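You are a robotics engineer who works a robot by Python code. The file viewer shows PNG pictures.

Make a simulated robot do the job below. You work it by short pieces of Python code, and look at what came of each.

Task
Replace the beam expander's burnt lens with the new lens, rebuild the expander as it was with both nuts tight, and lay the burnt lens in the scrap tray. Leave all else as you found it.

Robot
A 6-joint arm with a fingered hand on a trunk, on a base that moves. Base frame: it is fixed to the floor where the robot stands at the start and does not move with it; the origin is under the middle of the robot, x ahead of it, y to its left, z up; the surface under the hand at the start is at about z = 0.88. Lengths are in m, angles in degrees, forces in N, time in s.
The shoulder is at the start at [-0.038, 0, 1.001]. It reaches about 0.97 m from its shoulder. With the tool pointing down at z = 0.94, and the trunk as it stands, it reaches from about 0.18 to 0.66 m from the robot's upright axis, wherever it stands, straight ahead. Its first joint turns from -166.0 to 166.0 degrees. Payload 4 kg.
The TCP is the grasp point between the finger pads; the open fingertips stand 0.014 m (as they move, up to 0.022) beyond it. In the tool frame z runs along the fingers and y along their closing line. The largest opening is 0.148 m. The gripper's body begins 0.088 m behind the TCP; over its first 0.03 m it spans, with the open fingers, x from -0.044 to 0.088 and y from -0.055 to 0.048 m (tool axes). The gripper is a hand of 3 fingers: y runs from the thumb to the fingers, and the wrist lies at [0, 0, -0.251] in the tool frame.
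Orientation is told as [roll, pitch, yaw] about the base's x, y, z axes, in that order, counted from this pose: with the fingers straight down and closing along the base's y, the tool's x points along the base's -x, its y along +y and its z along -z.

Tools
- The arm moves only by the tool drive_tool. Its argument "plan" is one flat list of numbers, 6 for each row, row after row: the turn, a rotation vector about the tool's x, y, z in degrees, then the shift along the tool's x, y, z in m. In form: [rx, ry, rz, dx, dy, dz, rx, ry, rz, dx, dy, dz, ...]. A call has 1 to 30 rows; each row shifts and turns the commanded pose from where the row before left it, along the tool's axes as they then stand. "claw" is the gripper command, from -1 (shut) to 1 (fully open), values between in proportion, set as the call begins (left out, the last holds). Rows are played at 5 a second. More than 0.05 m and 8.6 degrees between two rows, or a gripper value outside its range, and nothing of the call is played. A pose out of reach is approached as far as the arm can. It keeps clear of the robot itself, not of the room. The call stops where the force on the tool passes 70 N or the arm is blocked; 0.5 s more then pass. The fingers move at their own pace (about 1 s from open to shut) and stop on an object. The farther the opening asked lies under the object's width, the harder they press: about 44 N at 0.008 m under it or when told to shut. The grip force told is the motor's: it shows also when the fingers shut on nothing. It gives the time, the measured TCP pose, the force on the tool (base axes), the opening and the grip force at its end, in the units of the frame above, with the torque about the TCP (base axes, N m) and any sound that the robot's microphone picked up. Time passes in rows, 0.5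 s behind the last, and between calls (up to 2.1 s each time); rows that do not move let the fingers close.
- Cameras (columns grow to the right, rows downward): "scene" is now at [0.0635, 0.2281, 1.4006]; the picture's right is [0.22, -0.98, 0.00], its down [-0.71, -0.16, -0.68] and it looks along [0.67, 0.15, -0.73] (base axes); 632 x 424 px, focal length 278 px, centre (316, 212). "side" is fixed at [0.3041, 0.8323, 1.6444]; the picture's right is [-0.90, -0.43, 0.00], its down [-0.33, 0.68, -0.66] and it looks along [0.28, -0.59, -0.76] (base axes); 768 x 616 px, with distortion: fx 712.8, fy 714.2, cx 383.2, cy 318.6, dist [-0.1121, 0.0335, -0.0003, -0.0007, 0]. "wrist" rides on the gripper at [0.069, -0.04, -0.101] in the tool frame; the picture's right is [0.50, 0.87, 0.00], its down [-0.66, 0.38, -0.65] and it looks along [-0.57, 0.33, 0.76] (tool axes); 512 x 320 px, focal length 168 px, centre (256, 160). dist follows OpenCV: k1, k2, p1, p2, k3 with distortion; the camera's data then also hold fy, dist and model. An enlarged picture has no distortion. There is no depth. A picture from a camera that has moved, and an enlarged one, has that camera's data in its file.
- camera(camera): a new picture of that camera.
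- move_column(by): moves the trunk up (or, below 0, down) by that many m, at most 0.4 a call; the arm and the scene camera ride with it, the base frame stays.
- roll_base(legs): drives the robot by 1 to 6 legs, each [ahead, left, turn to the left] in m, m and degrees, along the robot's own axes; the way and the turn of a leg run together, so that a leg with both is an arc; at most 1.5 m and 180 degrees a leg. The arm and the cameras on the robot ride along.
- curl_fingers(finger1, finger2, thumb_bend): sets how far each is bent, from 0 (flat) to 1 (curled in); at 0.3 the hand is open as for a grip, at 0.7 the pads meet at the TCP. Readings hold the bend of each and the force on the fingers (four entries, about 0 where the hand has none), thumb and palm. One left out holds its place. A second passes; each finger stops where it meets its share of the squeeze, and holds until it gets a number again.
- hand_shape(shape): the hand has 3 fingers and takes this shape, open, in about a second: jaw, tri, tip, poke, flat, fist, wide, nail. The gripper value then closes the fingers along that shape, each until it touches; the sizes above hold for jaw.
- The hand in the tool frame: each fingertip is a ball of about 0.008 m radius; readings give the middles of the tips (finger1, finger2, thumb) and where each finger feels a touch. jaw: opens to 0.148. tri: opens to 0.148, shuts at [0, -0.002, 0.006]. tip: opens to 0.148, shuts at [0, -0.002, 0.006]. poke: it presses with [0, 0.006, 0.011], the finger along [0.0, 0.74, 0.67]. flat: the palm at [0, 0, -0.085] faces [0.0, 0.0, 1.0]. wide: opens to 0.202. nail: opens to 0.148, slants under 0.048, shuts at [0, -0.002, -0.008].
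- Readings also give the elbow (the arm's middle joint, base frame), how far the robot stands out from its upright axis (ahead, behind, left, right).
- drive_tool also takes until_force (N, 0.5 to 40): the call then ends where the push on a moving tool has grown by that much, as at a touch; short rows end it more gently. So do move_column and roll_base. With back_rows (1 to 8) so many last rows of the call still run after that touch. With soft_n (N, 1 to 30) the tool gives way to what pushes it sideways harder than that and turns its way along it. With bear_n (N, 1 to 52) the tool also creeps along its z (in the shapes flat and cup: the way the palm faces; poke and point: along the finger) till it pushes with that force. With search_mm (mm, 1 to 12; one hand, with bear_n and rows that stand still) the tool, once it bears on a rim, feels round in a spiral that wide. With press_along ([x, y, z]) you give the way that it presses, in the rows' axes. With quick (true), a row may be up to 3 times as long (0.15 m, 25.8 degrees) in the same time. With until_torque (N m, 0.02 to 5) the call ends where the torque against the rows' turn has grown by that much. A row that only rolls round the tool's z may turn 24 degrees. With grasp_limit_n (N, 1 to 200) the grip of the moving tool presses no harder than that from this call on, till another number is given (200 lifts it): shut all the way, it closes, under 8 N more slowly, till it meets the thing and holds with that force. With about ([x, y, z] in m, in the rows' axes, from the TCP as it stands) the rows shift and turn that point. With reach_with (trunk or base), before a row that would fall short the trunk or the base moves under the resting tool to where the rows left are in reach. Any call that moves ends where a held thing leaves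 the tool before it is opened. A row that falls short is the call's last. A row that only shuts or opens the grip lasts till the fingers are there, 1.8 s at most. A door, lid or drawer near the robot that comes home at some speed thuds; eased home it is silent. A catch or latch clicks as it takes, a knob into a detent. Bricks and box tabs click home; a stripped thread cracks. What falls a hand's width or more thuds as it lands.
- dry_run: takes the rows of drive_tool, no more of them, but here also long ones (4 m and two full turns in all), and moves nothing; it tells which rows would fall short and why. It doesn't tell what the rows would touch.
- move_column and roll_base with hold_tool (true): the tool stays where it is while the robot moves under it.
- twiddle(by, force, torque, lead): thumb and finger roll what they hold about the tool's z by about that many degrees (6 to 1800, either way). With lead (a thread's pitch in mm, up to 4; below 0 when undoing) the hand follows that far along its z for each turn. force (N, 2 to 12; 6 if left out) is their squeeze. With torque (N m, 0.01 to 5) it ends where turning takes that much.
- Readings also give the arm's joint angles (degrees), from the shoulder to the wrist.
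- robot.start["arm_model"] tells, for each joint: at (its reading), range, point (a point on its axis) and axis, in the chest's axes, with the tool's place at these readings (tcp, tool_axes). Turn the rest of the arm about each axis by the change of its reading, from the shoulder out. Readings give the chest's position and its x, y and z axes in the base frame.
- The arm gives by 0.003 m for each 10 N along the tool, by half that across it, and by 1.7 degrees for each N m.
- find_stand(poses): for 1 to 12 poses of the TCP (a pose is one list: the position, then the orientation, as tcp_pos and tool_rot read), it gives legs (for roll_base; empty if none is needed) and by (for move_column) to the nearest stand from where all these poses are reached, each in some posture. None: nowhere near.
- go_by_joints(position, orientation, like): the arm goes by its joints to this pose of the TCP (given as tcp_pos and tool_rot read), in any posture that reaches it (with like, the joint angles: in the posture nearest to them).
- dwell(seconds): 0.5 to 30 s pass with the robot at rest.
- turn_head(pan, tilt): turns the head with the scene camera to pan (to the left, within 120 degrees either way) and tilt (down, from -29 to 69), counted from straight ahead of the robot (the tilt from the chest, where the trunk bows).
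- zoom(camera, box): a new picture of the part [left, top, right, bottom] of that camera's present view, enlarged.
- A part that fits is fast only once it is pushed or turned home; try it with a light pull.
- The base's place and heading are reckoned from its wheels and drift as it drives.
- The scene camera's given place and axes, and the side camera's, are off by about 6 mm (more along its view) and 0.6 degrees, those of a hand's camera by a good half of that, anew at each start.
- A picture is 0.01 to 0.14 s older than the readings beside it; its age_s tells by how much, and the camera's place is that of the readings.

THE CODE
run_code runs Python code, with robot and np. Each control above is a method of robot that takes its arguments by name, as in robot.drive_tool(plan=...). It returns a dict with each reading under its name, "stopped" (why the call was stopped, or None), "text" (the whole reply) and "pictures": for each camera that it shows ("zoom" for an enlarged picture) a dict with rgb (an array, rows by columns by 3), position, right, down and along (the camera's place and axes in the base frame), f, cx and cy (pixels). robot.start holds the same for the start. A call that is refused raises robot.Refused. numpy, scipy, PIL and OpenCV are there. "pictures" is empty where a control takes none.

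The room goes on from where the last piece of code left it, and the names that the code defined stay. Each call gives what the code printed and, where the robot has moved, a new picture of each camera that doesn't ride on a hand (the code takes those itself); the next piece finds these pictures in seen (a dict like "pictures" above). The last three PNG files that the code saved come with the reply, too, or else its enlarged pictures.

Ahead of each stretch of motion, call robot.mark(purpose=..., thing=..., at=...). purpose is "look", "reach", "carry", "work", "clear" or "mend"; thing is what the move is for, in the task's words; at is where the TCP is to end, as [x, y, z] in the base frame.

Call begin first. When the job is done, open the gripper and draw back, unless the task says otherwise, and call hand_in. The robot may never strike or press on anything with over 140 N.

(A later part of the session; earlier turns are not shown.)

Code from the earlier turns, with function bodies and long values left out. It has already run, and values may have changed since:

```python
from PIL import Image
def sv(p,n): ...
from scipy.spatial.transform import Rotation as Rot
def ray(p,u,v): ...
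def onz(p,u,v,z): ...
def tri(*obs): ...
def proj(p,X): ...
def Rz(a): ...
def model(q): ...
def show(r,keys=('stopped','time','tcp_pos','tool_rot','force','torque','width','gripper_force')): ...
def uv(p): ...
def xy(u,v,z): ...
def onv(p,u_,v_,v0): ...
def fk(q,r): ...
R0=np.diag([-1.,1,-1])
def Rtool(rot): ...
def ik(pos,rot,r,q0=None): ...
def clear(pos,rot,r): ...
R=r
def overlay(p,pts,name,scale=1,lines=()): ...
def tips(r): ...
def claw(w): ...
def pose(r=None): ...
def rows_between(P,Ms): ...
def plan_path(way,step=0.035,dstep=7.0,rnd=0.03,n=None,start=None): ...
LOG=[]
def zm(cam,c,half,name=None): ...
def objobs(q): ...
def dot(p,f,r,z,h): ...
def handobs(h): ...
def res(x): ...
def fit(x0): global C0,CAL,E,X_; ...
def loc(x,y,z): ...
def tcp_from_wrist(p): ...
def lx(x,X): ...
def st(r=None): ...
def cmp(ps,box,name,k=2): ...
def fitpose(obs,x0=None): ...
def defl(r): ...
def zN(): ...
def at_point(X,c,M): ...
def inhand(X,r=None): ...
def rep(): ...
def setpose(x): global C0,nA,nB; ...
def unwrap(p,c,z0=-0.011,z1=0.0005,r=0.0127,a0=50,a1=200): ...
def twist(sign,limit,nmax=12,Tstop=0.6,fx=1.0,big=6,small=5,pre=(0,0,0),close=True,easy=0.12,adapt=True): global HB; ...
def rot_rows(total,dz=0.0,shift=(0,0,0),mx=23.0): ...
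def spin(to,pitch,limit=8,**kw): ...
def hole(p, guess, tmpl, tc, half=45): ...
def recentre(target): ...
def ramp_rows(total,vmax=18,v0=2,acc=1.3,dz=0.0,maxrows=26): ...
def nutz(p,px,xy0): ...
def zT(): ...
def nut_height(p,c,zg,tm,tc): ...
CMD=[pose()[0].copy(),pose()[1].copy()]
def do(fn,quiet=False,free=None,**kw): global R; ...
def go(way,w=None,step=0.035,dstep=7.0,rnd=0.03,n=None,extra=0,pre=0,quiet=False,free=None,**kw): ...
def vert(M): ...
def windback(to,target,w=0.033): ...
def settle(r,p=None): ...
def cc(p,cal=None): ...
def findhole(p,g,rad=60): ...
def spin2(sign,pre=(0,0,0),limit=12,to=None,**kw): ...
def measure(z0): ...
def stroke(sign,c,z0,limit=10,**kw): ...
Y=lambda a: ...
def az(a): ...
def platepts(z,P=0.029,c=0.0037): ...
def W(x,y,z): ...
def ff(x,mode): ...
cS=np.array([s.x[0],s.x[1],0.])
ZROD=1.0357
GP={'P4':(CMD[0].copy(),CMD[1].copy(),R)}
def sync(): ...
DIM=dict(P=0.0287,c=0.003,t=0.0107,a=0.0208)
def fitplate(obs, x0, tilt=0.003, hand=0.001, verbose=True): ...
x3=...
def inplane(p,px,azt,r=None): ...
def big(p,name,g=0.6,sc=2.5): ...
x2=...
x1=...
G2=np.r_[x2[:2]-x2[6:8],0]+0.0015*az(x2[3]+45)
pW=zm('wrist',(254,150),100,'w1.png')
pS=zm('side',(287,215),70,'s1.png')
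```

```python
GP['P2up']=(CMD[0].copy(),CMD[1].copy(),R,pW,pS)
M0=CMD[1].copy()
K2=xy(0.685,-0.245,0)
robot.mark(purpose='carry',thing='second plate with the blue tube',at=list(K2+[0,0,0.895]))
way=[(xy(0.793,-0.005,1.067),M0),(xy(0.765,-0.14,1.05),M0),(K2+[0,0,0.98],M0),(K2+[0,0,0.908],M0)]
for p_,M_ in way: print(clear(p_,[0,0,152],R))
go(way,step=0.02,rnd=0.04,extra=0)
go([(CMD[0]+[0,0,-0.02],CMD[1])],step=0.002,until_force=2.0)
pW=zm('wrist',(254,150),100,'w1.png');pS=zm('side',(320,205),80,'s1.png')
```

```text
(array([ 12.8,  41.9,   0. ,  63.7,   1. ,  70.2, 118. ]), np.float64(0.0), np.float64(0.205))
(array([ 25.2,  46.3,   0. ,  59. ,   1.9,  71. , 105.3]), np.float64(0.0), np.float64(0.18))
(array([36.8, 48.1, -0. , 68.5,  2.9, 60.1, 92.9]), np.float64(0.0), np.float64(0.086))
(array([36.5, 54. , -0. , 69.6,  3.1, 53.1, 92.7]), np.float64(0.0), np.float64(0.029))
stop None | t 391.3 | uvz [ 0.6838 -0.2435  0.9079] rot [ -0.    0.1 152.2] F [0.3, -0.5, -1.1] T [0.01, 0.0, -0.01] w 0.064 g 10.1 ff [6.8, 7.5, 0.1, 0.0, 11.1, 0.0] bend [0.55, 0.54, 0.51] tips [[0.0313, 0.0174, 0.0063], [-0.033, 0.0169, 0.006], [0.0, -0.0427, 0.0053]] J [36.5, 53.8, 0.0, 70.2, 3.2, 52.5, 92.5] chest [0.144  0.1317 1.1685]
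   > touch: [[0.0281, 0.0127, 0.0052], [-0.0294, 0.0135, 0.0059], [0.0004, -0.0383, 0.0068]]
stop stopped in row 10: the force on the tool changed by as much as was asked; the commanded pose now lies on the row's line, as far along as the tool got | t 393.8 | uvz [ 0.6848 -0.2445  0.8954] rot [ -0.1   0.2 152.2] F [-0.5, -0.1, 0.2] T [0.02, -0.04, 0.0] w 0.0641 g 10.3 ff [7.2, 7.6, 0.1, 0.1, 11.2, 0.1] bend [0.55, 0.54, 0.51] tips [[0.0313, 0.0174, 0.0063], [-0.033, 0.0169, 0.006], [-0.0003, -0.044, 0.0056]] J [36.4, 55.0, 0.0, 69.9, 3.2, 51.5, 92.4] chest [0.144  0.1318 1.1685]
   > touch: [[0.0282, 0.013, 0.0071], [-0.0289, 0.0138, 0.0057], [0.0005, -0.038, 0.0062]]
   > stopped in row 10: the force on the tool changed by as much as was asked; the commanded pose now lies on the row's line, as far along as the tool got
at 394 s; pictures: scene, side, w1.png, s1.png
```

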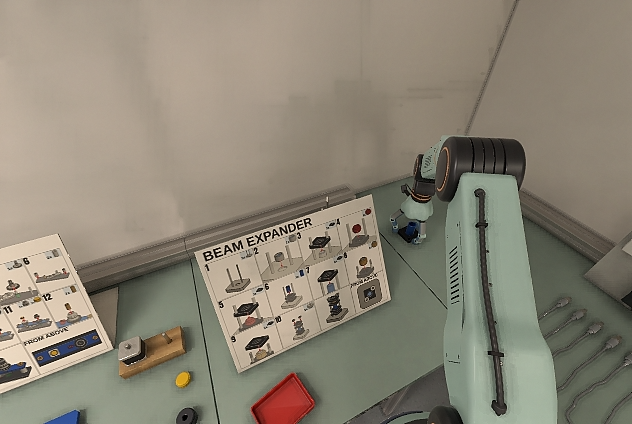

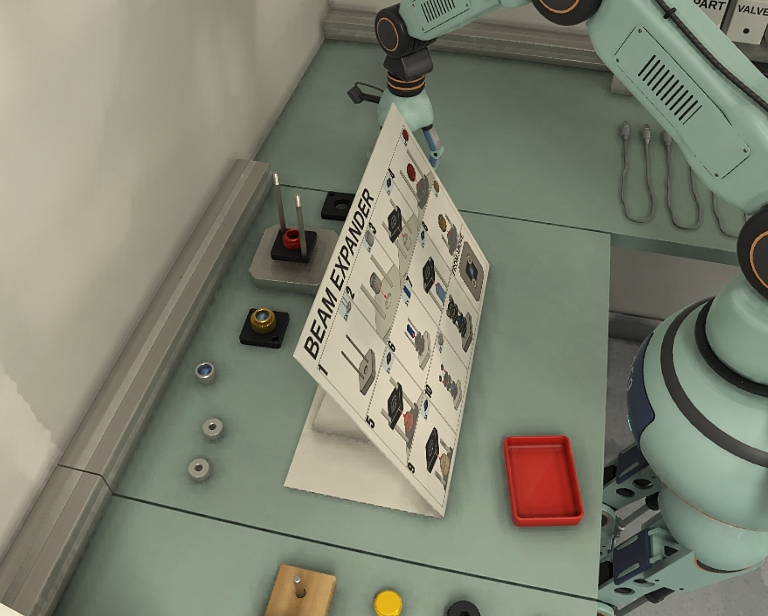

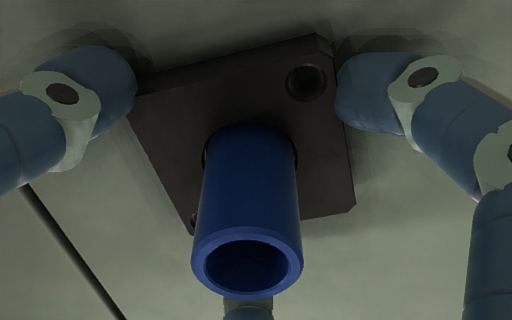

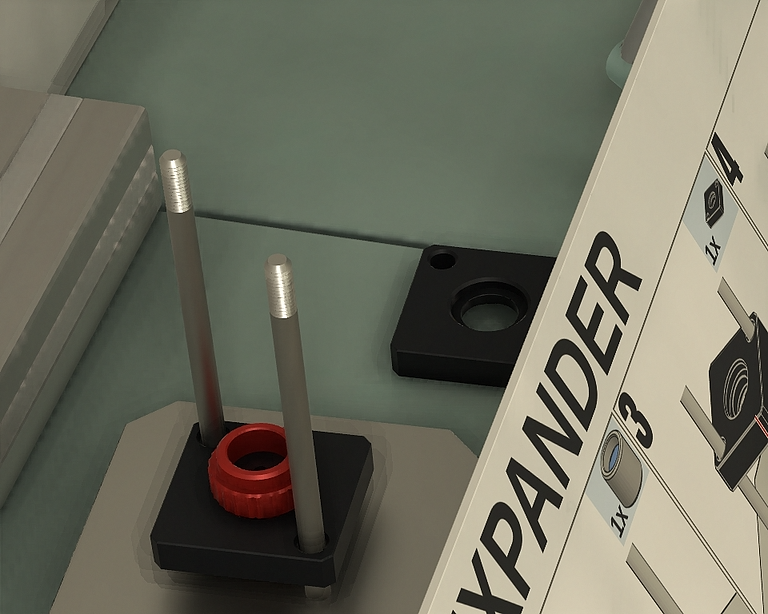

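```python
GP['P2park']=(CMD[0].copy(),CMD[1].copy(),R,pW)
robot.mark(purpose='clear',thing='second plate with the blue tube',at=list(CMD[0]+[0,0,0.07]))
do('drive_tool',plan=[0.0]*6*2,claw=claw(0.088))
GP['P2free']=(pose()[0],pose()[1],R,zm('wrist',(254,150),100,'w0.png'))
def Mlean(psi,th): return Y(psi)@Rot.from_euler('x',th,degrees=True).as_matrix()
def rpy(M): return Rot.from_matrix(M@R0.T).as_euler('xyz',degrees=True)
L=az(242.2);M1=Mlean(152.2,7)
c1=np.r_[x1[:2]-x1[6:8],0]
T1=c1+0.031*L+[0,0,0.9155]-0.006*M1[:,2]
print(uv(T1),clear(T1,rpy(M1),R))
robot.mark(purpose='reach',thing='lowest plate with the red ring',at=list(T1))
sync()
hov=T1.copy();hov[2]=1.058
go([(CMD[0]+[0,0,0.075],CMD[1]),(xy(0.755,-0.11,1.06),Mlean(152.2,5)),(hov,M1)],step=0.03,rnd=0.04)
do('curl_fingers',finger1=0.615,finger2=0.615,thumb_bend=0.3)
pW=zm('wrist',(254,112),100,'w1.png');pS=zm('side',(295,190),100,'s1.png')
```

```text
stop None | t 395.1 | uvz [ 0.6846 -0.2443  0.895 ] rot [ -0.    0.1 152.2] F [0.0, -0.8, 0.1] T [0.0, 0.04, 0.02] w 0.0889 g 0.1 ff [0.0, 0.2, 0.0, 0.0, 0.1, 0.1] bend [0.46, 0.46, 0.46] tips [[0.045, 0.0257, 0.0062], [-0.0459, 0.0268, 0.0059], [0.0001, -0.0519, 0.0055]] J [36.4, 55.1, 0.0, 69.9, 3.2, 51.6, 92.5] chest [0.144  0.1318 1.1685]
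   > mean force: [-0.08, 0.08, 0.23]
[ 0.7748 -0.0046  0.9215] (array([ 15.5,  47.6,   0. ,  79.5,  10.3,  46.3, 108.5]), np.float64(0.0), np.float64(0.084))
stop None | t 398.8 | uvz [ 0.7753 -0.0049  1.0594] rot [ -6.8  -0.1 152.2] F [0.4, -0.3, -0.8] T [-0.04, -0.02, -0.01] w 0.0887 g 0.0 ff [0.0, 0.1, 0.1, 0.0, 0.1, 0.1] bend [0.46, 0.46, 0.46] tips [[0.045, 0.0257, 0.0062], [-0.0449, 0.0255, 0.0068], [0.0001, -0.0519, 0.0055]] J [15.7, 37.2, 0.0, 74.3, 8.5, 61.8, 111.4] chest [0.144  0.1318 1.1685]
stop None | t 400.0 | uvz [ 0.7752 -0.0051  1.0595] rot [ -6.9  -0.1 152.2] F [0.6, 0.4, -0.6] T [0.0, 0.0, -0.03] w 0.0688 g 0.0 ff [0.1, 0.1, 0.1, 0.1, 0.0, 0.1] bend [0.56, 0.56, 0.48] tips [[0.0293, 0.0173, 0.0068], [-0.029, 0.017, 0.0073], [0.0005, -0.0619, 0.0087]] J [15.7, 37.2, 0.0, 74.3, 8.5, 61.8, 111.4] chest [0.144  0.1318 1.1685]
   > mean force: [-0.11, 0.14, -0.03]
at 400 s; pictures: scene, side, w0.png, w1.png, s1.png
```

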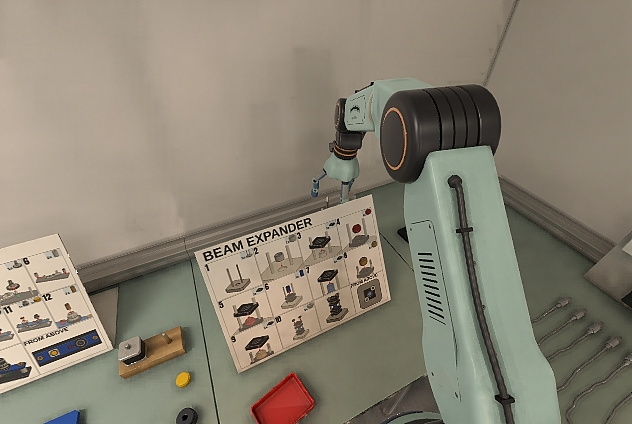

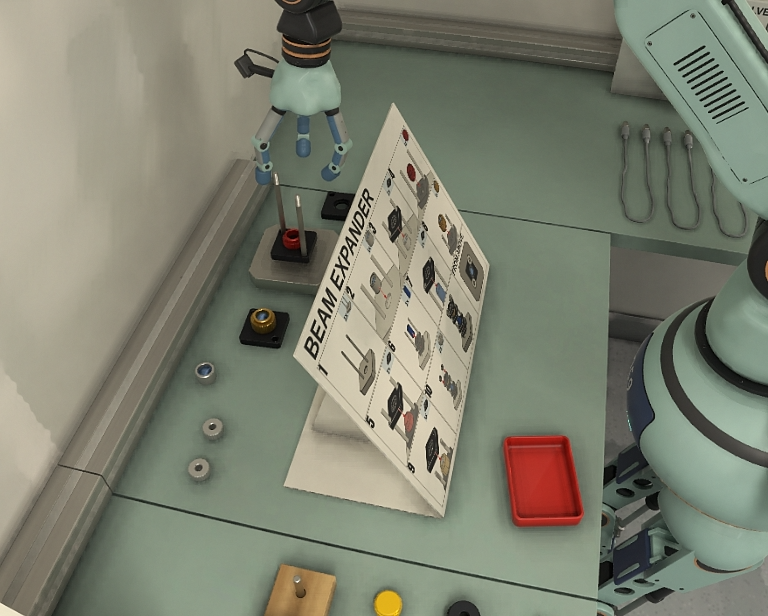

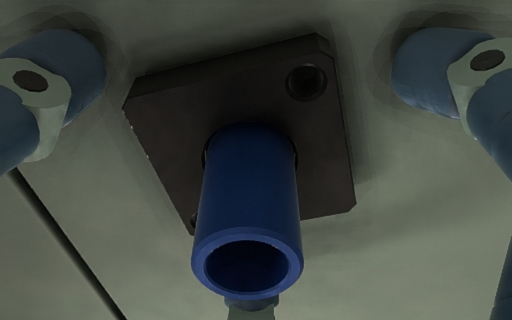

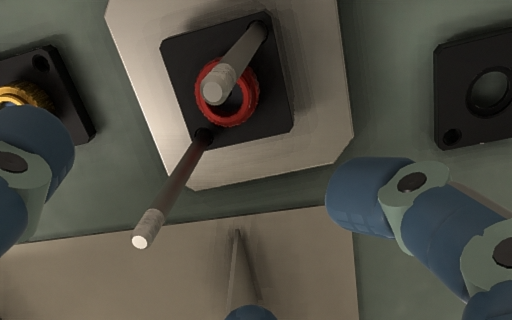

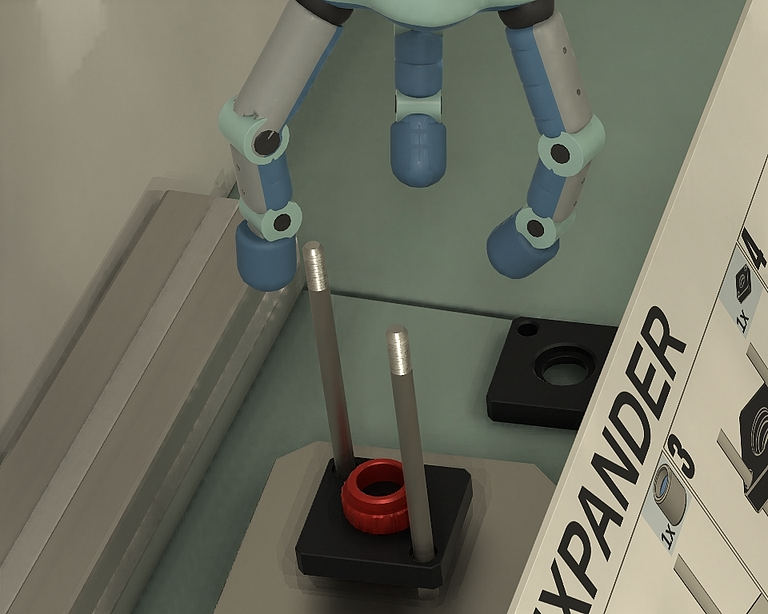

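```python
sync()
pre=T1.copy();pre[2]=0.95
go([(pre,M1)],step=0.016,extra=1)
pW=zm('wrist',(200,130),110,'w1.png');pS=zm('side',(297,215),70,'s1.png')
pw=robot.camera(camera='wrist')['pictures']['wrist'];big(pw,'w0.png',0.8,2)
```

```text
stop None | t 402.3 | uvz [ 0.7745 -0.0043  0.9498] rot [ -6.9  -0.2 152.3] F [-0.7, 0.3, -0.2] T [-0.01, -0.03, 0.02] w 0.0878 g 0.0 ff [0.0, 0.0, 0.1, 0.0, 0.1, 0.0] bend [0.61, 0.61, 0.3] tips [[0.0224, 0.0126, 0.0063], [-0.0223, 0.0119, 0.0061], [-0.0004, -0.0886, 0.0041]] J [15.4, 45.1, 0.0, 79.1, 9.9, 49.3, 109.2] chest [0.144  0.1318 1.1685]
at 402 s; pictures: scene, side, w1.png, s1.png, w0.png
```

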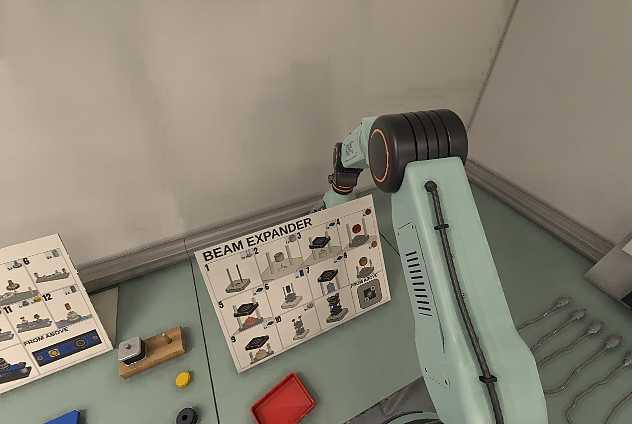

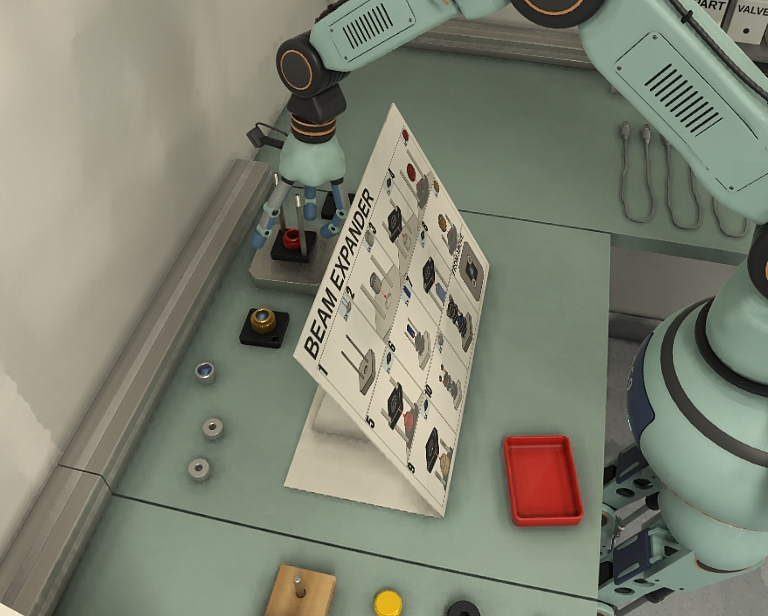

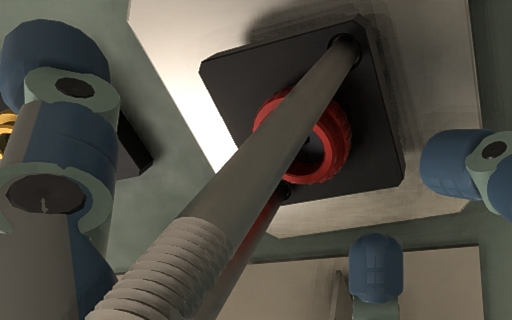

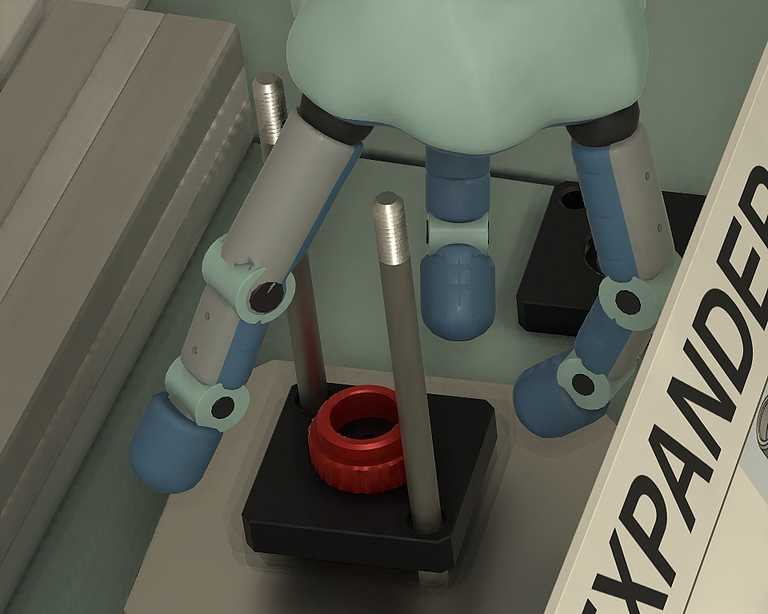

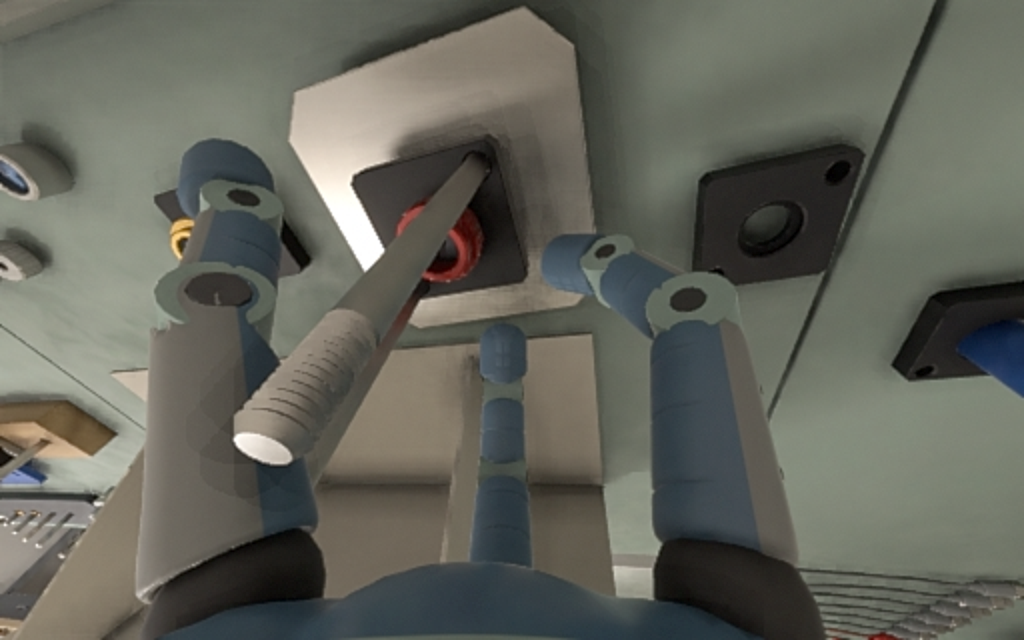

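```python
def W1(x,y,z,xx=x1): return xx[:3]+Rz(xx[3])@np.array([x,y,z])
P_,c_,a_=DIM['P'],DIM['c'],DIM['a']
pts=np.array([W1(P_-c_,P_,0),W1(P_,P_-c_,0),W1(P_,-P_+c_,0),W1(P_-c_,-P_,0),W1(-P_+c_,-P_,0),W1(-P_,-P_+c_,0)])
print(proj(cc(pW),pts).round(1))
pw['cam']='wrist';pw['R']=R
rB=W1(a_,-a_,ZROD-x1[2]);rA=W1(-a_,a_,ZROD-x1[2])
print(proj(cc(pw),rB)*2, 'in hand',inhand(rA),inhand(rB),inhand(x1[:3]))
big(pW,'w1.png',0.7,2.5)
```

```text
[[197.7  73.3]
 [200.7  61.7]
 [352.2  19.7]
 [365.   28.2]
 [404.1 179.5]
 [398.  187.8]]
[[250.9639 457.1542]] in hand [-0.0288 -0.0413 -0.0814] [ 0.0301 -0.0412 -0.0816] [ 0.0009 -0.028   0.0276]
at 402 s; pictures: w1.png
```

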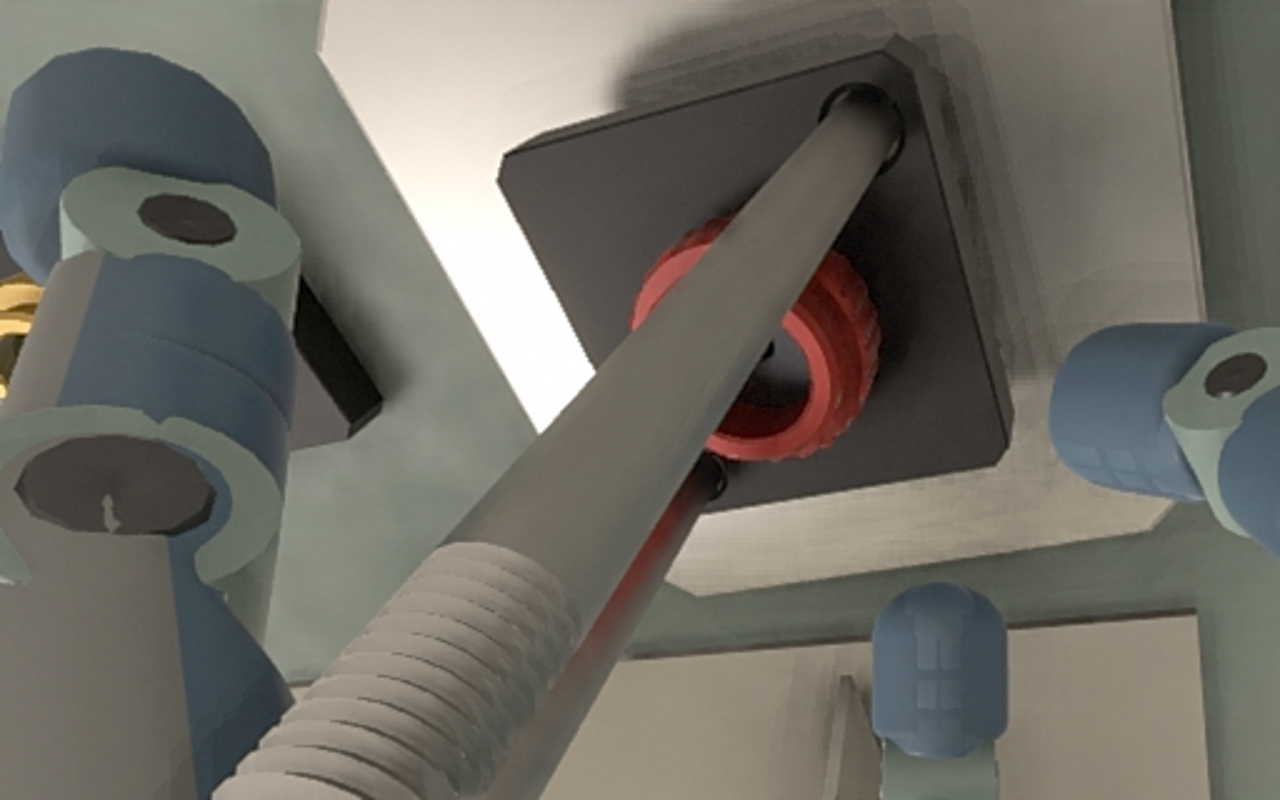

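```python
sync()
P0,M0=pose()
cin=inhand(x1[:3])+np.array([0.0005,0.0002,0])
cw=P0+M0@cin
T1=np.r_[cw[:2],0]+0.0316*L+[0,0,0.9157]-0.006*M1[:,2]
print(uv(T1),uv(P0))
go([(T1+[0,0,0.02],M1),(T1,M1)],step=0.004,rnd=0.003,until_force=2.5,grasp_limit_n=10)
pS=zm('side',(297,225),70,'s0.png')
if not R['stopped']:
    do('curl_fingers',finger1=0.78,finger2=0.78,thumb_bend=0.55)
pW=zm('wrist',(215,150),110,'w1.png');pS=zm('side',(297,245),45,'s1.png')
```

```text
[ 0.7746 -0.0063  0.9217] [ 0.7745 -0.0043  0.9498]
stop None | t 404.7 | uvz [ 0.7753 -0.005   0.9222] rot [ -7.1   0.4 152.2] F [0.2, -0.5, 0.3] T [-0.02, -0.02, 0.02] w 0.0878 g 0.1 ff [0.0, 0.1, 0.0, 0.0, 0.1, 0.1] bend [0.61, 0.61, 0.3] tips [[0.0224, 0.0126, 0.0063], [-0.0223, 0.0119, 0.0061], [-0.0004, -0.0886, 0.0041]] J [15.5, 47.4, 0.0, 79.8, 10.3, 45.8, 108.4] chest [0.144  0.1318 1.1685]
stop None | t 405.7 | uvz [ 0.7753 -0.0048  0.9221] rot [ -7.1   0.4 152.2] F [0.3, 0.2, 0.4] T [0.03, -0.03, 0.01] w 0.0708 g 4.6 ff [3.2, 3.5, 0.1, 0.0, 3.2, 0.1] bend [0.69, 0.68, 0.3] tips [[0.0111, 0.0059, 0.0023], [-0.0122, 0.0066, 0.0026], [0.0002, -0.0787, 0.0091]] J [15.5, 47.4, 0.0, 79.8, 10.4, 45.8, 108.4] chest [0.144  0.1318 1.1685]
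   > mean force: [0.13, 0.33, 0.04]
   > touch: [[0.0075, 0.0026, 0.0026], [-0.0086, 0.0032, 0.0028], [0.0001, -0.0708, 0.0058]]
at 406 s; pictures: scene, side, s0.png, w1.png, s1.png
```

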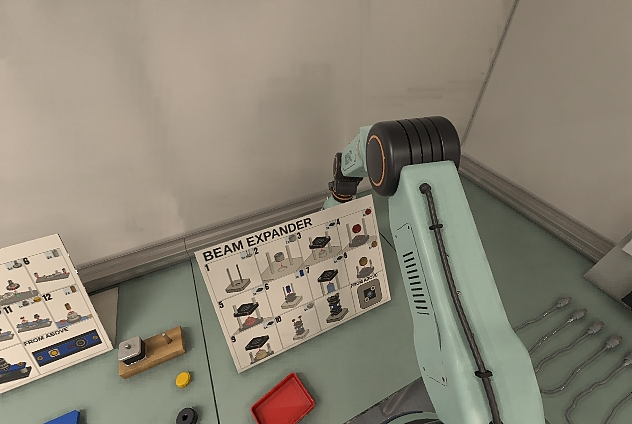

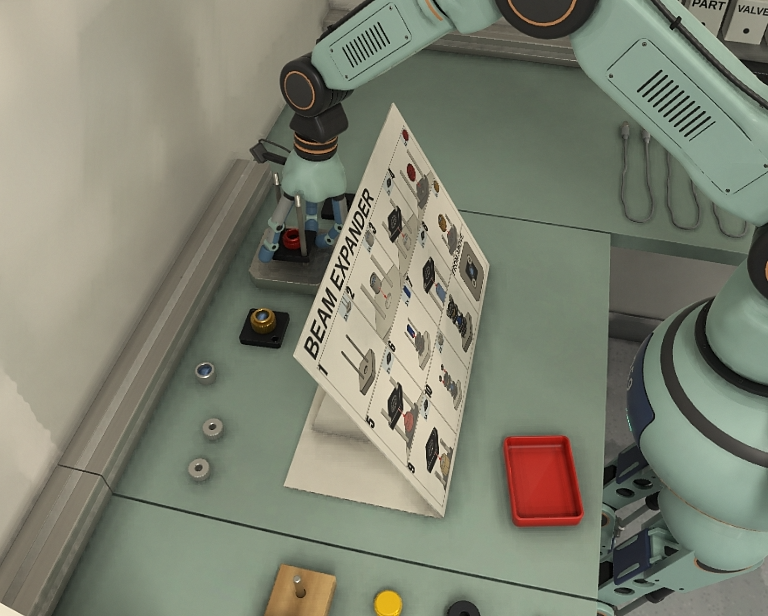

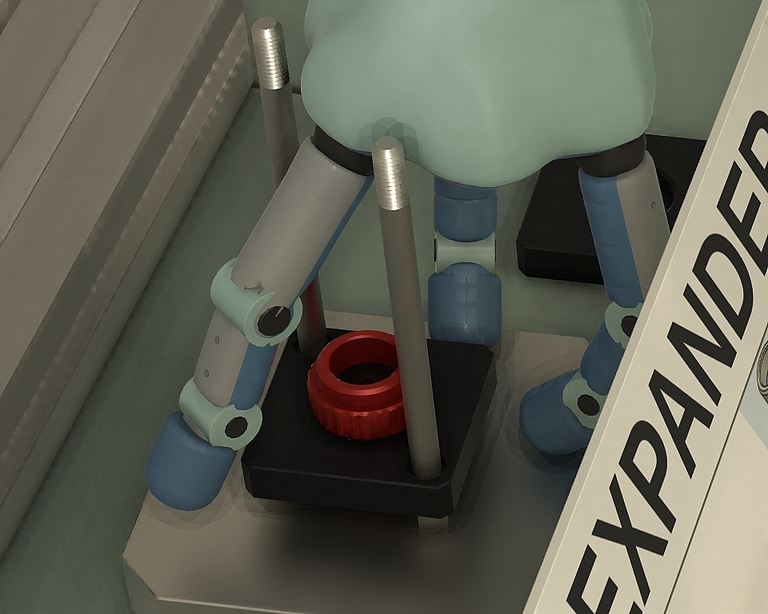

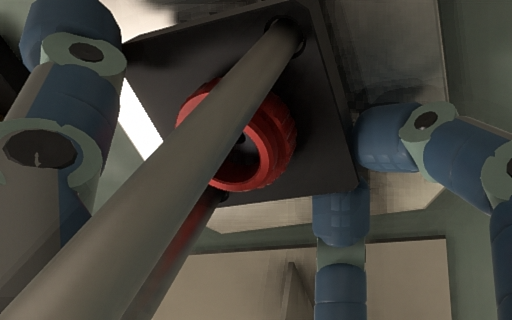

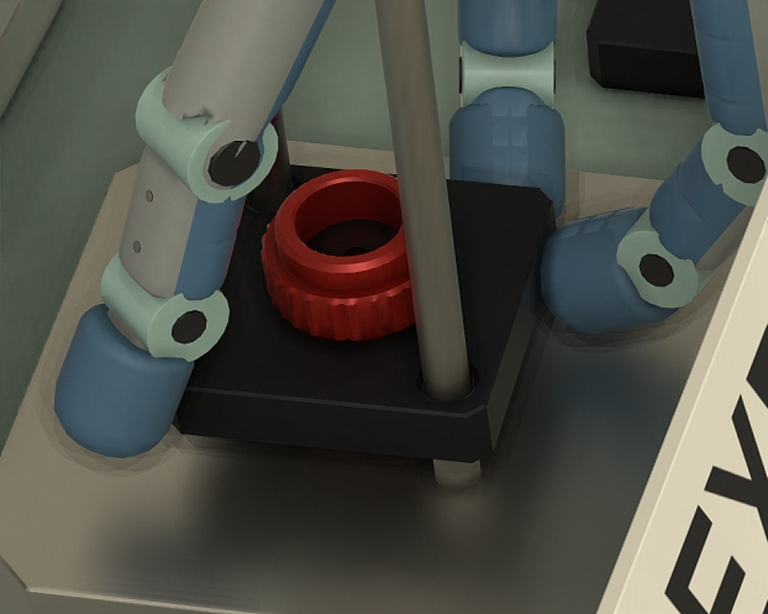

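```python
do('drive_tool',plan=[0.0]*6*3)
sync();pW=zm('wrist',(215,150),110,'w1.png');GP['P1']=(CMD[0].copy(),CMD[1].copy(),R,pW)
pS=zm('side',(297,245),45,'s1.png');print(uv(tips(R)[0]),uv(tips(R)[1]),uv(tips(R)[2]))
```

```text
stop None | t 406.4 | uvz [ 0.7753 -0.005   0.9222] rot [ -7.1   0.4 152.2] F [0.3, 0.0, 0.1] T [-0.02, -0.04, 0.04] w 0.0707 g 5.2 ff [3.4, 3.5, 0.0, 0.0, 3.1, 0.0] bend [0.69, 0.68, 0.3] tips [[0.0111, 0.0059, 0.0023], [-0.0122, 0.0066, 0.0026], [0.0002, -0.0787, 0.0091]] J [15.5, 47.4, 0.0, 79.8, 10.3, 45.8, 108.4] chest [0.144  0.1318 1.1685]
   > mean force: [-0.46, 0.36, 0.33]
   > touch: [[0.0064, 0.002, 0.0025], [-0.0084, 0.0022, 0.0029], [-0.0005, -0.0705, 0.006]]
[ 0.7801 -0.0165  0.9192] [ 0.762  -0.0018  0.9187] [0.8272 0.0548 0.9229]
at 406 s; pictures: scene, side, w1.png, s1.png
```

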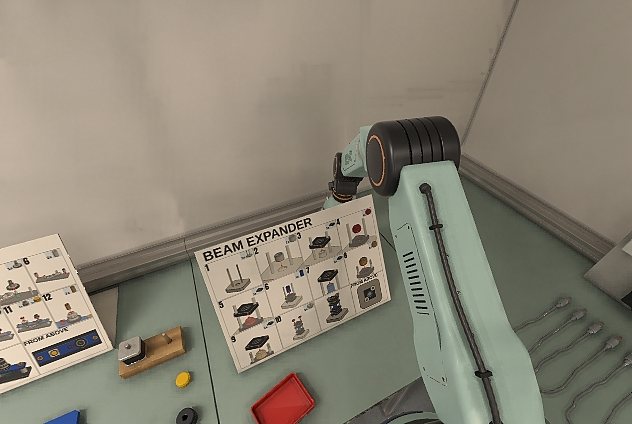

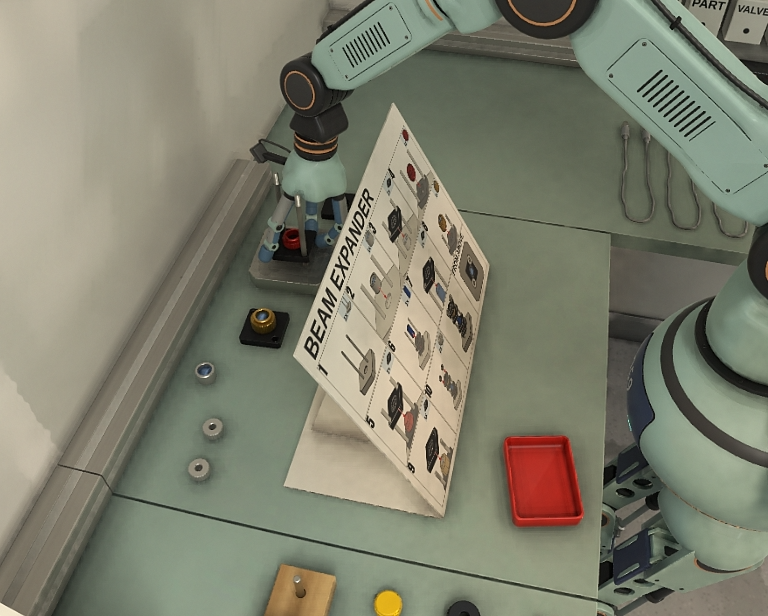

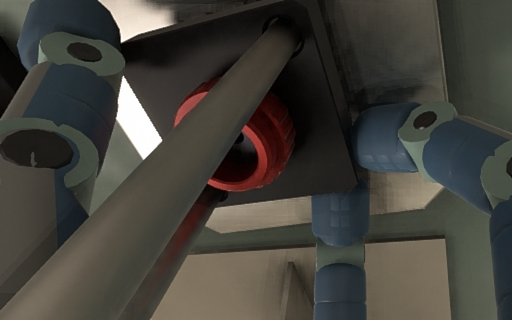

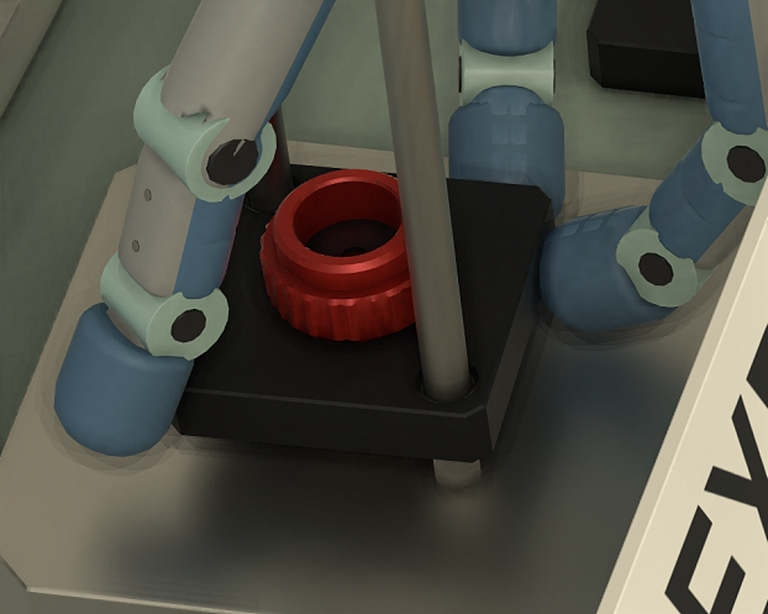

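```python
do('drive_tool',plan=[0.0]*6*1,grasp_limit_n=25)
if R['finger forces'][4]<6: do('curl_fingers',finger1=0.85,finger2=0.85,thumb_bend=0.6)
sync();pW=zm('wrist',(215,150),110,'w1.png');GP['P1']=(CMD[0].copy(),CMD[1].copy(),R,pW)
pS=zm('side',(297,245),45,'s1.png');print(uv(tips(R)[0]),uv(tips(R)[1]),uv(tips(R)[2]))
```

```text
stop None | t 406.7 | uvz [ 0.7753 -0.005   0.9222] rot [ -7.1   0.4 152.2] F [0.0, 0.7, -0.2] T [0.01, 0.02, 0.03] w 0.0707 g 4.7 ff [3.4, 3.6, 0.0, 0.0, 2.9, 0.0] bend [0.69, 0.68, 0.3] tips [[0.0111, 0.0059, 0.0023], [-0.0122, 0.0066, 0.0026], [0.0002, -0.0787, 0.0091]] J [15.5, 47.4, 0.0, 79.8, 10.3, 45.8, 108.4] chest [0.144  0.1318 1.1685]
   > mean force: [0.19, 0.23, -0.3]
   > touch: [[0.0069, 0.0027, 0.0027], [-0.0084, 0.0013, 0.0033], [0.0004, -0.0711, 0.0057]]
stop None | t 407.7 | uvz [ 0.773  -0.0077  0.9217] rot [ -7.    0.3 152.2] F [-2.9, -5.2, 0.2] T [0.01, 0.0, -0.03] w 0.0708 g 8.4 ff [7.6, 7.8, 0.1, 0.0, 1.2, 0.0] bend [0.71, 0.71, 0.36] tips [[0.0098, 0.0039, 0.0002], [-0.0089, 0.0048, 0.0008], [0.0005, -0.0806, 0.0048]] J [15.6, 47.4, 0.0, 79.9, 10.2, 45.8, 108.3] chest [0.1433 0.1307 1.1689]
   > mean force: [-2.19, -3.87, 0.02]
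   > touch: [[0.0045, -0.0002, 0.0008], [-0.0063, 0.0013, 0.002], [0.0003, -0.0745, 0.0046]]
[ 0.7779 -0.017   0.9211] [ 0.7632 -0.0054  0.9203] [0.826  0.053  0.9268]
at 408 s; pictures: scene, side, w1.png, s1.png
```

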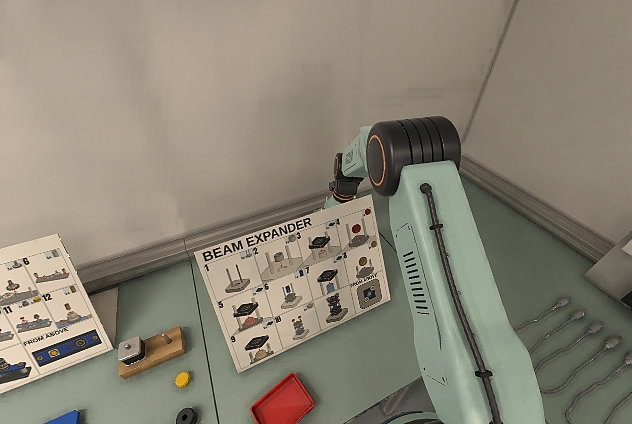

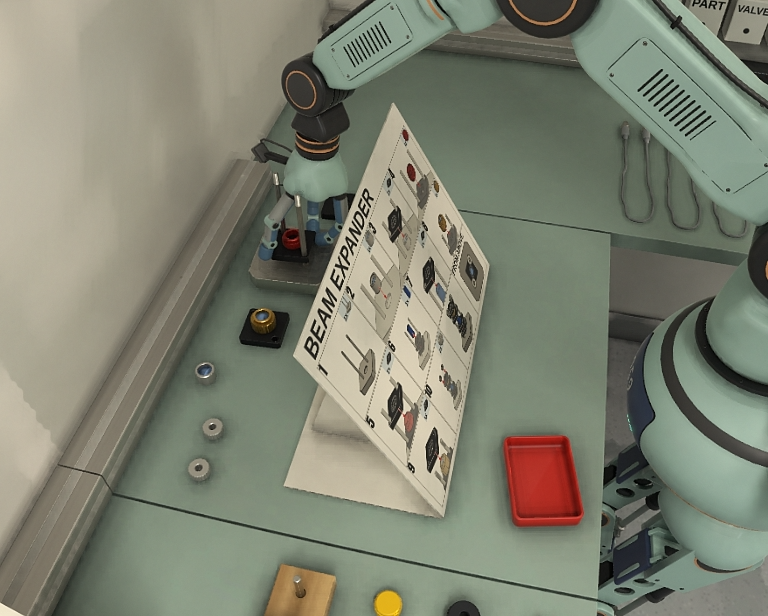

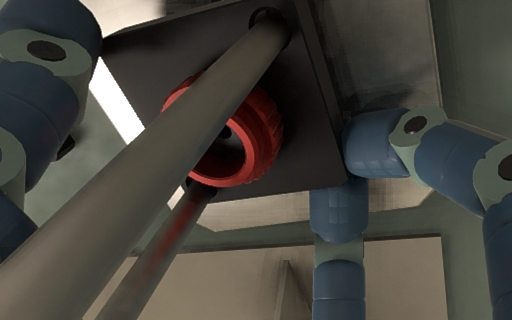

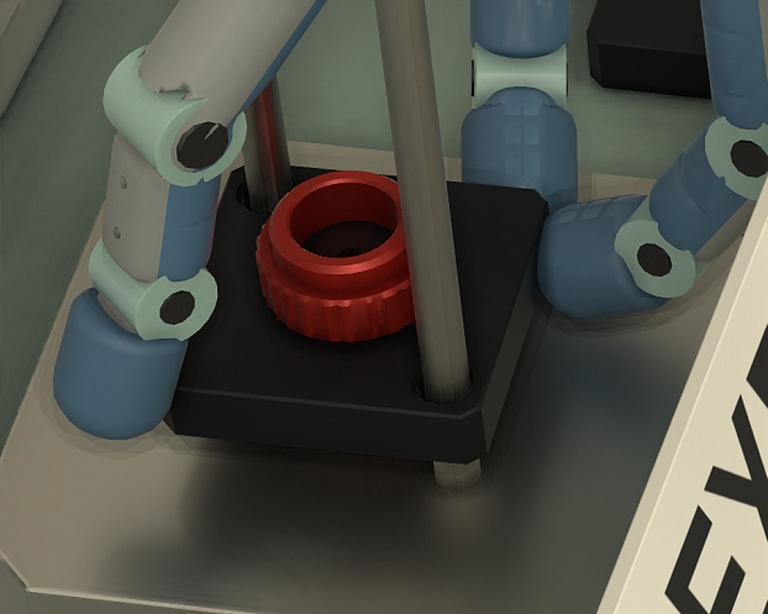

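```python
CMD[0],CMD[1]=pose(LOG[-2])
robot.mark(purpose='mend',thing='grip on the lowest plate',at=list(CMD[0]-[0,0,0.002]))
do('curl_fingers',finger1=0.615,finger2=0.615,thumb_bend=0.3)
go([(CMD[0]+[0,0,-0.002],M1)],n=1,extra=2,grasp_limit_n=23,free=False)
pS=zm('side',(297,245),45,'s0.png')
print(uv(tips(R)[0]),uv(tips(R)[1]),uv(tips(R)[2]))
```

```text
stop None | t 408.9 | uvz [ 0.7747 -0.0058  0.9224] rot [ -7.1   0.4 152.2] F [0.4, -0.7, 1.2] T [0.03, 0.01, 0.0] w 0.0861 g 0.1 ff [0.1, 0.0, 0.0, 0.0, 0.0, 0.1] bend [0.61, 0.61, 0.31] tips [[0.0227, 0.0116, 0.0054], [-0.0212, 0.012, 0.0058], [0.0001, -0.086, 0.0044]] J [15.5, 47.4, 0.0, 79.8, 10.3, 45.8, 108.4] chest [0.1428 0.1317 1.1687]
   > mean force: [-0.66, -0.64, 0.12]
stop None | t 409.9 | uvz [ 0.7744 -0.0051  0.9213] rot [ -6.9  -0.1 152.2] F [0.0, 0.4, 4.0] T [-0.07, 0.0, 0.03] w 0.0852 g 1.9 ff [2.0, 1.8, 0.1, 0.0, 0.1, 0.1] bend [0.61, 0.61, 0.31] tips [[0.021, 0.0119, 0.0045], [-0.0207, 0.0123, 0.0062], [0.0001, -0.086, 0.0044]] J [15.5, 47.8, 0.0, 79.2, 10.2, 46.5, 108.5] chest [0.1425 0.1318 1.1687]
   > mean force: [-0.23, -0.49, 2.29]
   > touch: [[0.0172, 0.0165, 0.0164], [-0.018, 0.0161, 0.0155], -]
[ 0.7829 -0.0274  0.9154] [ 0.7512 -0.0003  0.9137] [0.8306 0.0598 0.9273]
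at 410 s; pictures: scene, side, s0.png
```

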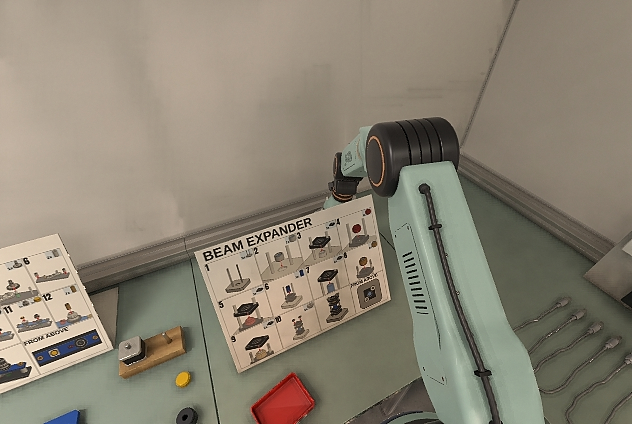

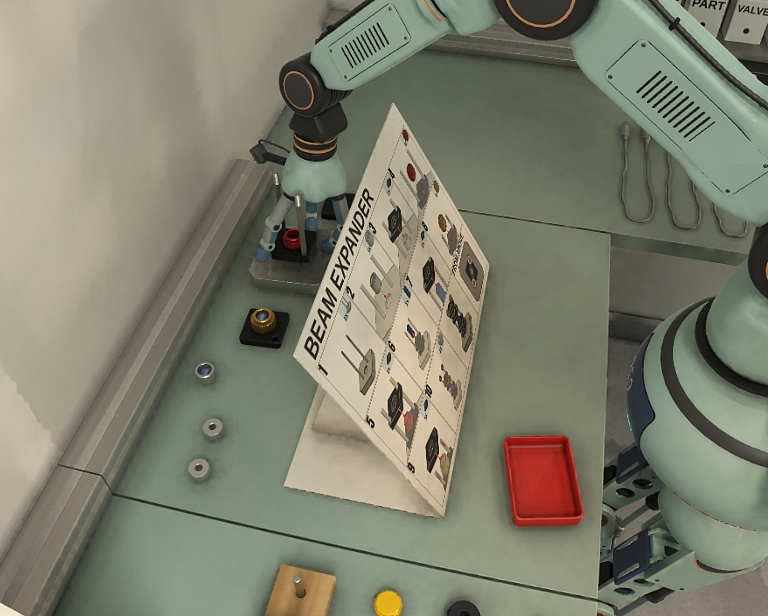

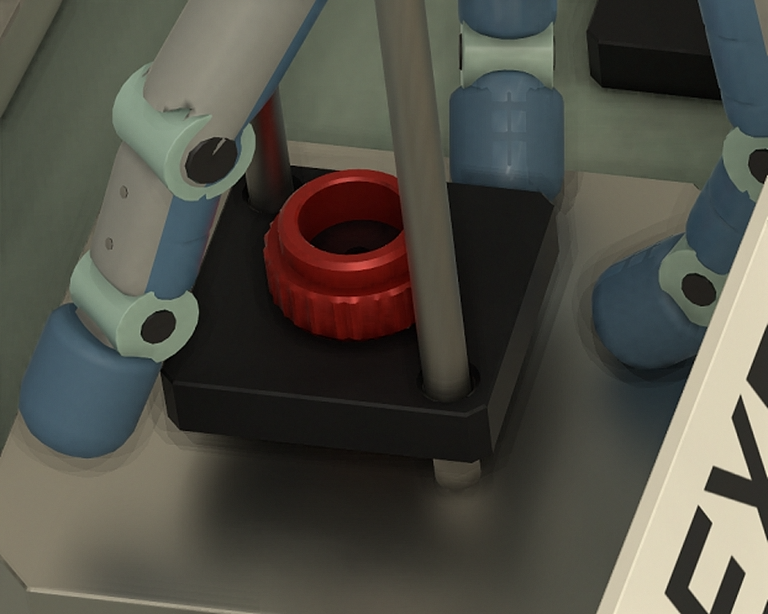

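```python
robot.mark(purpose='reach',thing='lowest plate with the red ring',at=list(CMD[0]))
do('curl_fingers',finger1=0.78,finger2=0.78,thumb_bend=0.55)
pW=zm('wrist',(215,150),110,'w1.png');pS=zm('side',(297,245),45,'s1.png');print(uv(tips(R)[0]),uv(tips(R)[1]),uv(tips(R)[2]))
```

```text
stop None | t 411.0 | uvz [ 0.7779 -0.0016  0.9215] rot [ -7.4   0.  152.3] F [6.4, 9.8, 4.0] T [0.25, -0.08, 0.03] w 0.0678 g 15.9 ff [6.4, 4.3, 0.1, 0.1, 21.4, 0.0] bend [0.67, 0.65, 0.35] tips [[0.0111, 0.0096, 0.0027], [-0.0141, 0.0103, 0.0071], [0.0008, -0.0719, 0.0091]] J [15.4, 47.8, 0.0, 79.1, 10.9, 46.4, 108.1] chest [0.1445 0.1334 1.1683]
   > mean force: [3.22, 4.98, 3.67]
   > touch: [[0.0071, 0.0057, 0.0041], [-0.01, 0.0074, 0.0084], [0.0005, -0.0658, 0.0053]]
[ 0.7803 -0.0158  0.9175] [0.7611 0.0005 0.9131] [0.8257 0.0528 0.9216]
at 411 s; pictures: scene, side, w1.png, s1.png
```

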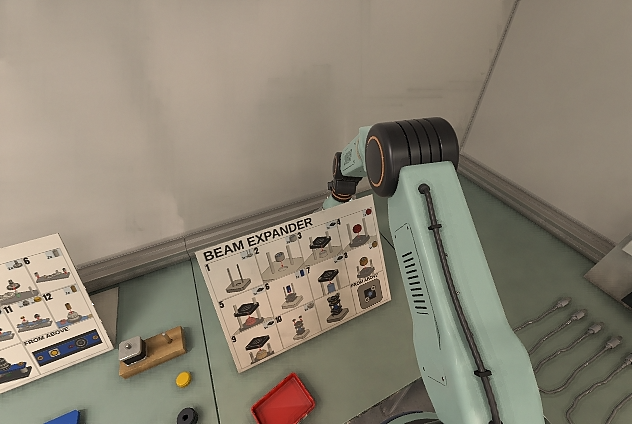

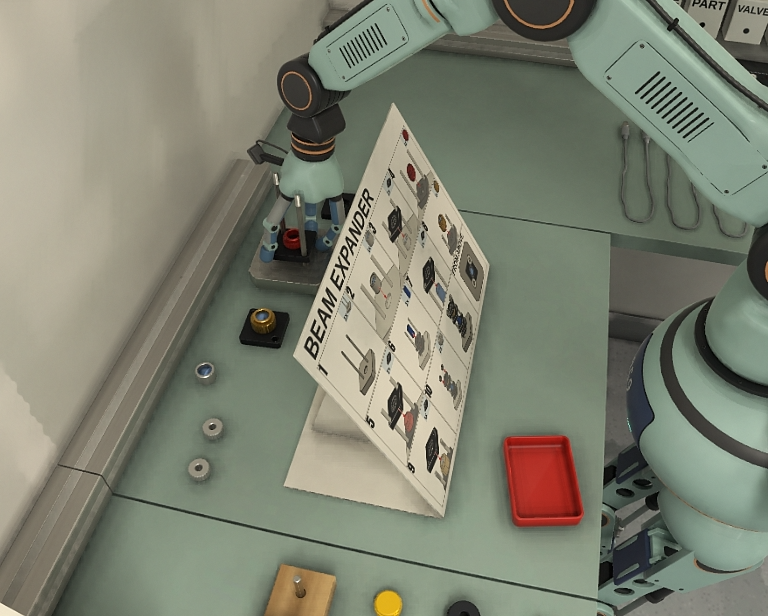

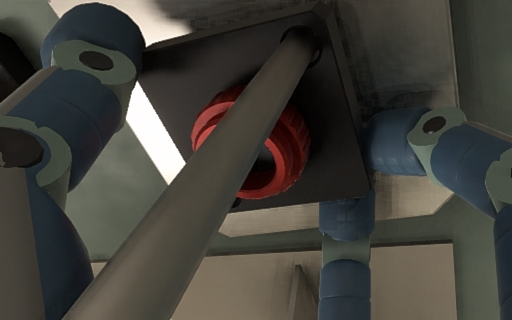

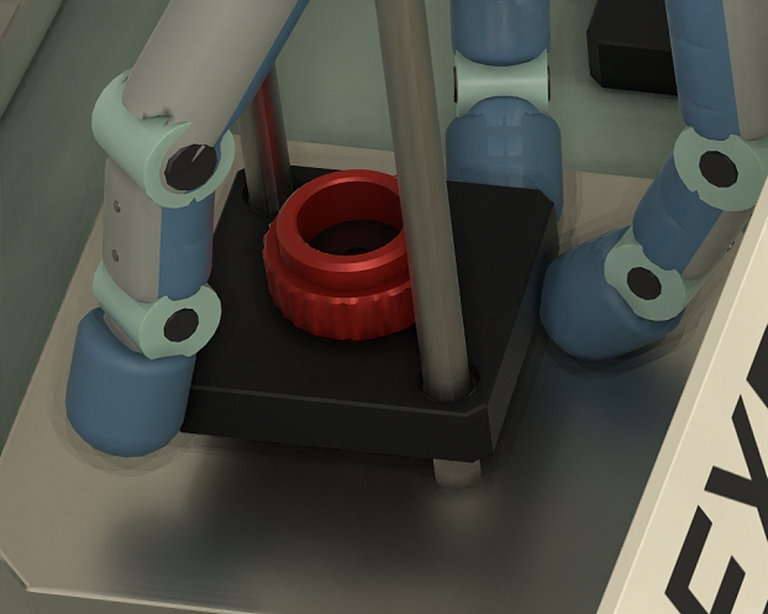

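```python
robot.mark(purpose='mend',thing='grip on the lowest plate',at=list(CMD[0]+[0,0,0.002]))
do('curl_fingers',finger1=0.605,finger2=0.605,thumb_bend=0.3)
go([(CMD[0]+[0,0,0.0026],M1)],n=1,extra=2,grasp_limit_n=19,free=False)
pS=zm('side',(297,245),45,'s0.png')
print(uv(tips(R)[0]),uv(tips(R)[1]),uv(tips(R)[2]))
```

```text
stop None | t 412.3 | uvz [ 0.7747 -0.0053  0.9216] rot [ -7.   -0.1 152.2] F [-1.3, 2.0, 7.1] T [0.0, 0.15, 0.01] w 0.0912 g 3.1 ff [0.1, 5.9, 0.0, 0.1, 0.1, 0.0] bend [0.6, 0.61, 0.3] tips [[0.0226, 0.0162, 0.0022], [-0.0206, 0.013, 0.007], [0.0002, -0.0884, 0.0048]] J [15.5, 47.8, 0.0, 79.1, 10.4, 46.7, 108.4] chest [0.1436 0.1309 1.1685]
   > mean force: [2.61, 5.16, 3.68]
   > touch: [-, [-0.0169, 0.0165, 0.016], -]
stop None | t 413.4 | uvz [ 0.7753 -0.0057  0.9231] rot [ -7.   -0.1 152.2] F [0.7, -0.1, 0.3] T [0.0, 0.01, 0.03] w 0.0849 g 0.0 ff [0.1, 0.0, 0.0, 0.1, 0.1, 0.0] bend [0.6, 0.61, 0.3] tips [[0.0232, 0.015, 0.0045], [-0.0212, 0.0115, 0.0062], [0.0004, -0.0822, 0.007]] J [15.6, 47.7, 0.0, 79.2, 10.5, 46.7, 108.3] chest [0.1441 0.1307 1.1685]
   > mean force: [0.0, -0.02, 0.25]
[ 0.7835 -0.0317  0.9168] [0.7523 0.0001 0.9156] [0.8295 0.0564 0.9262]
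at 413 s; pictures: scene, side, s0.png
```

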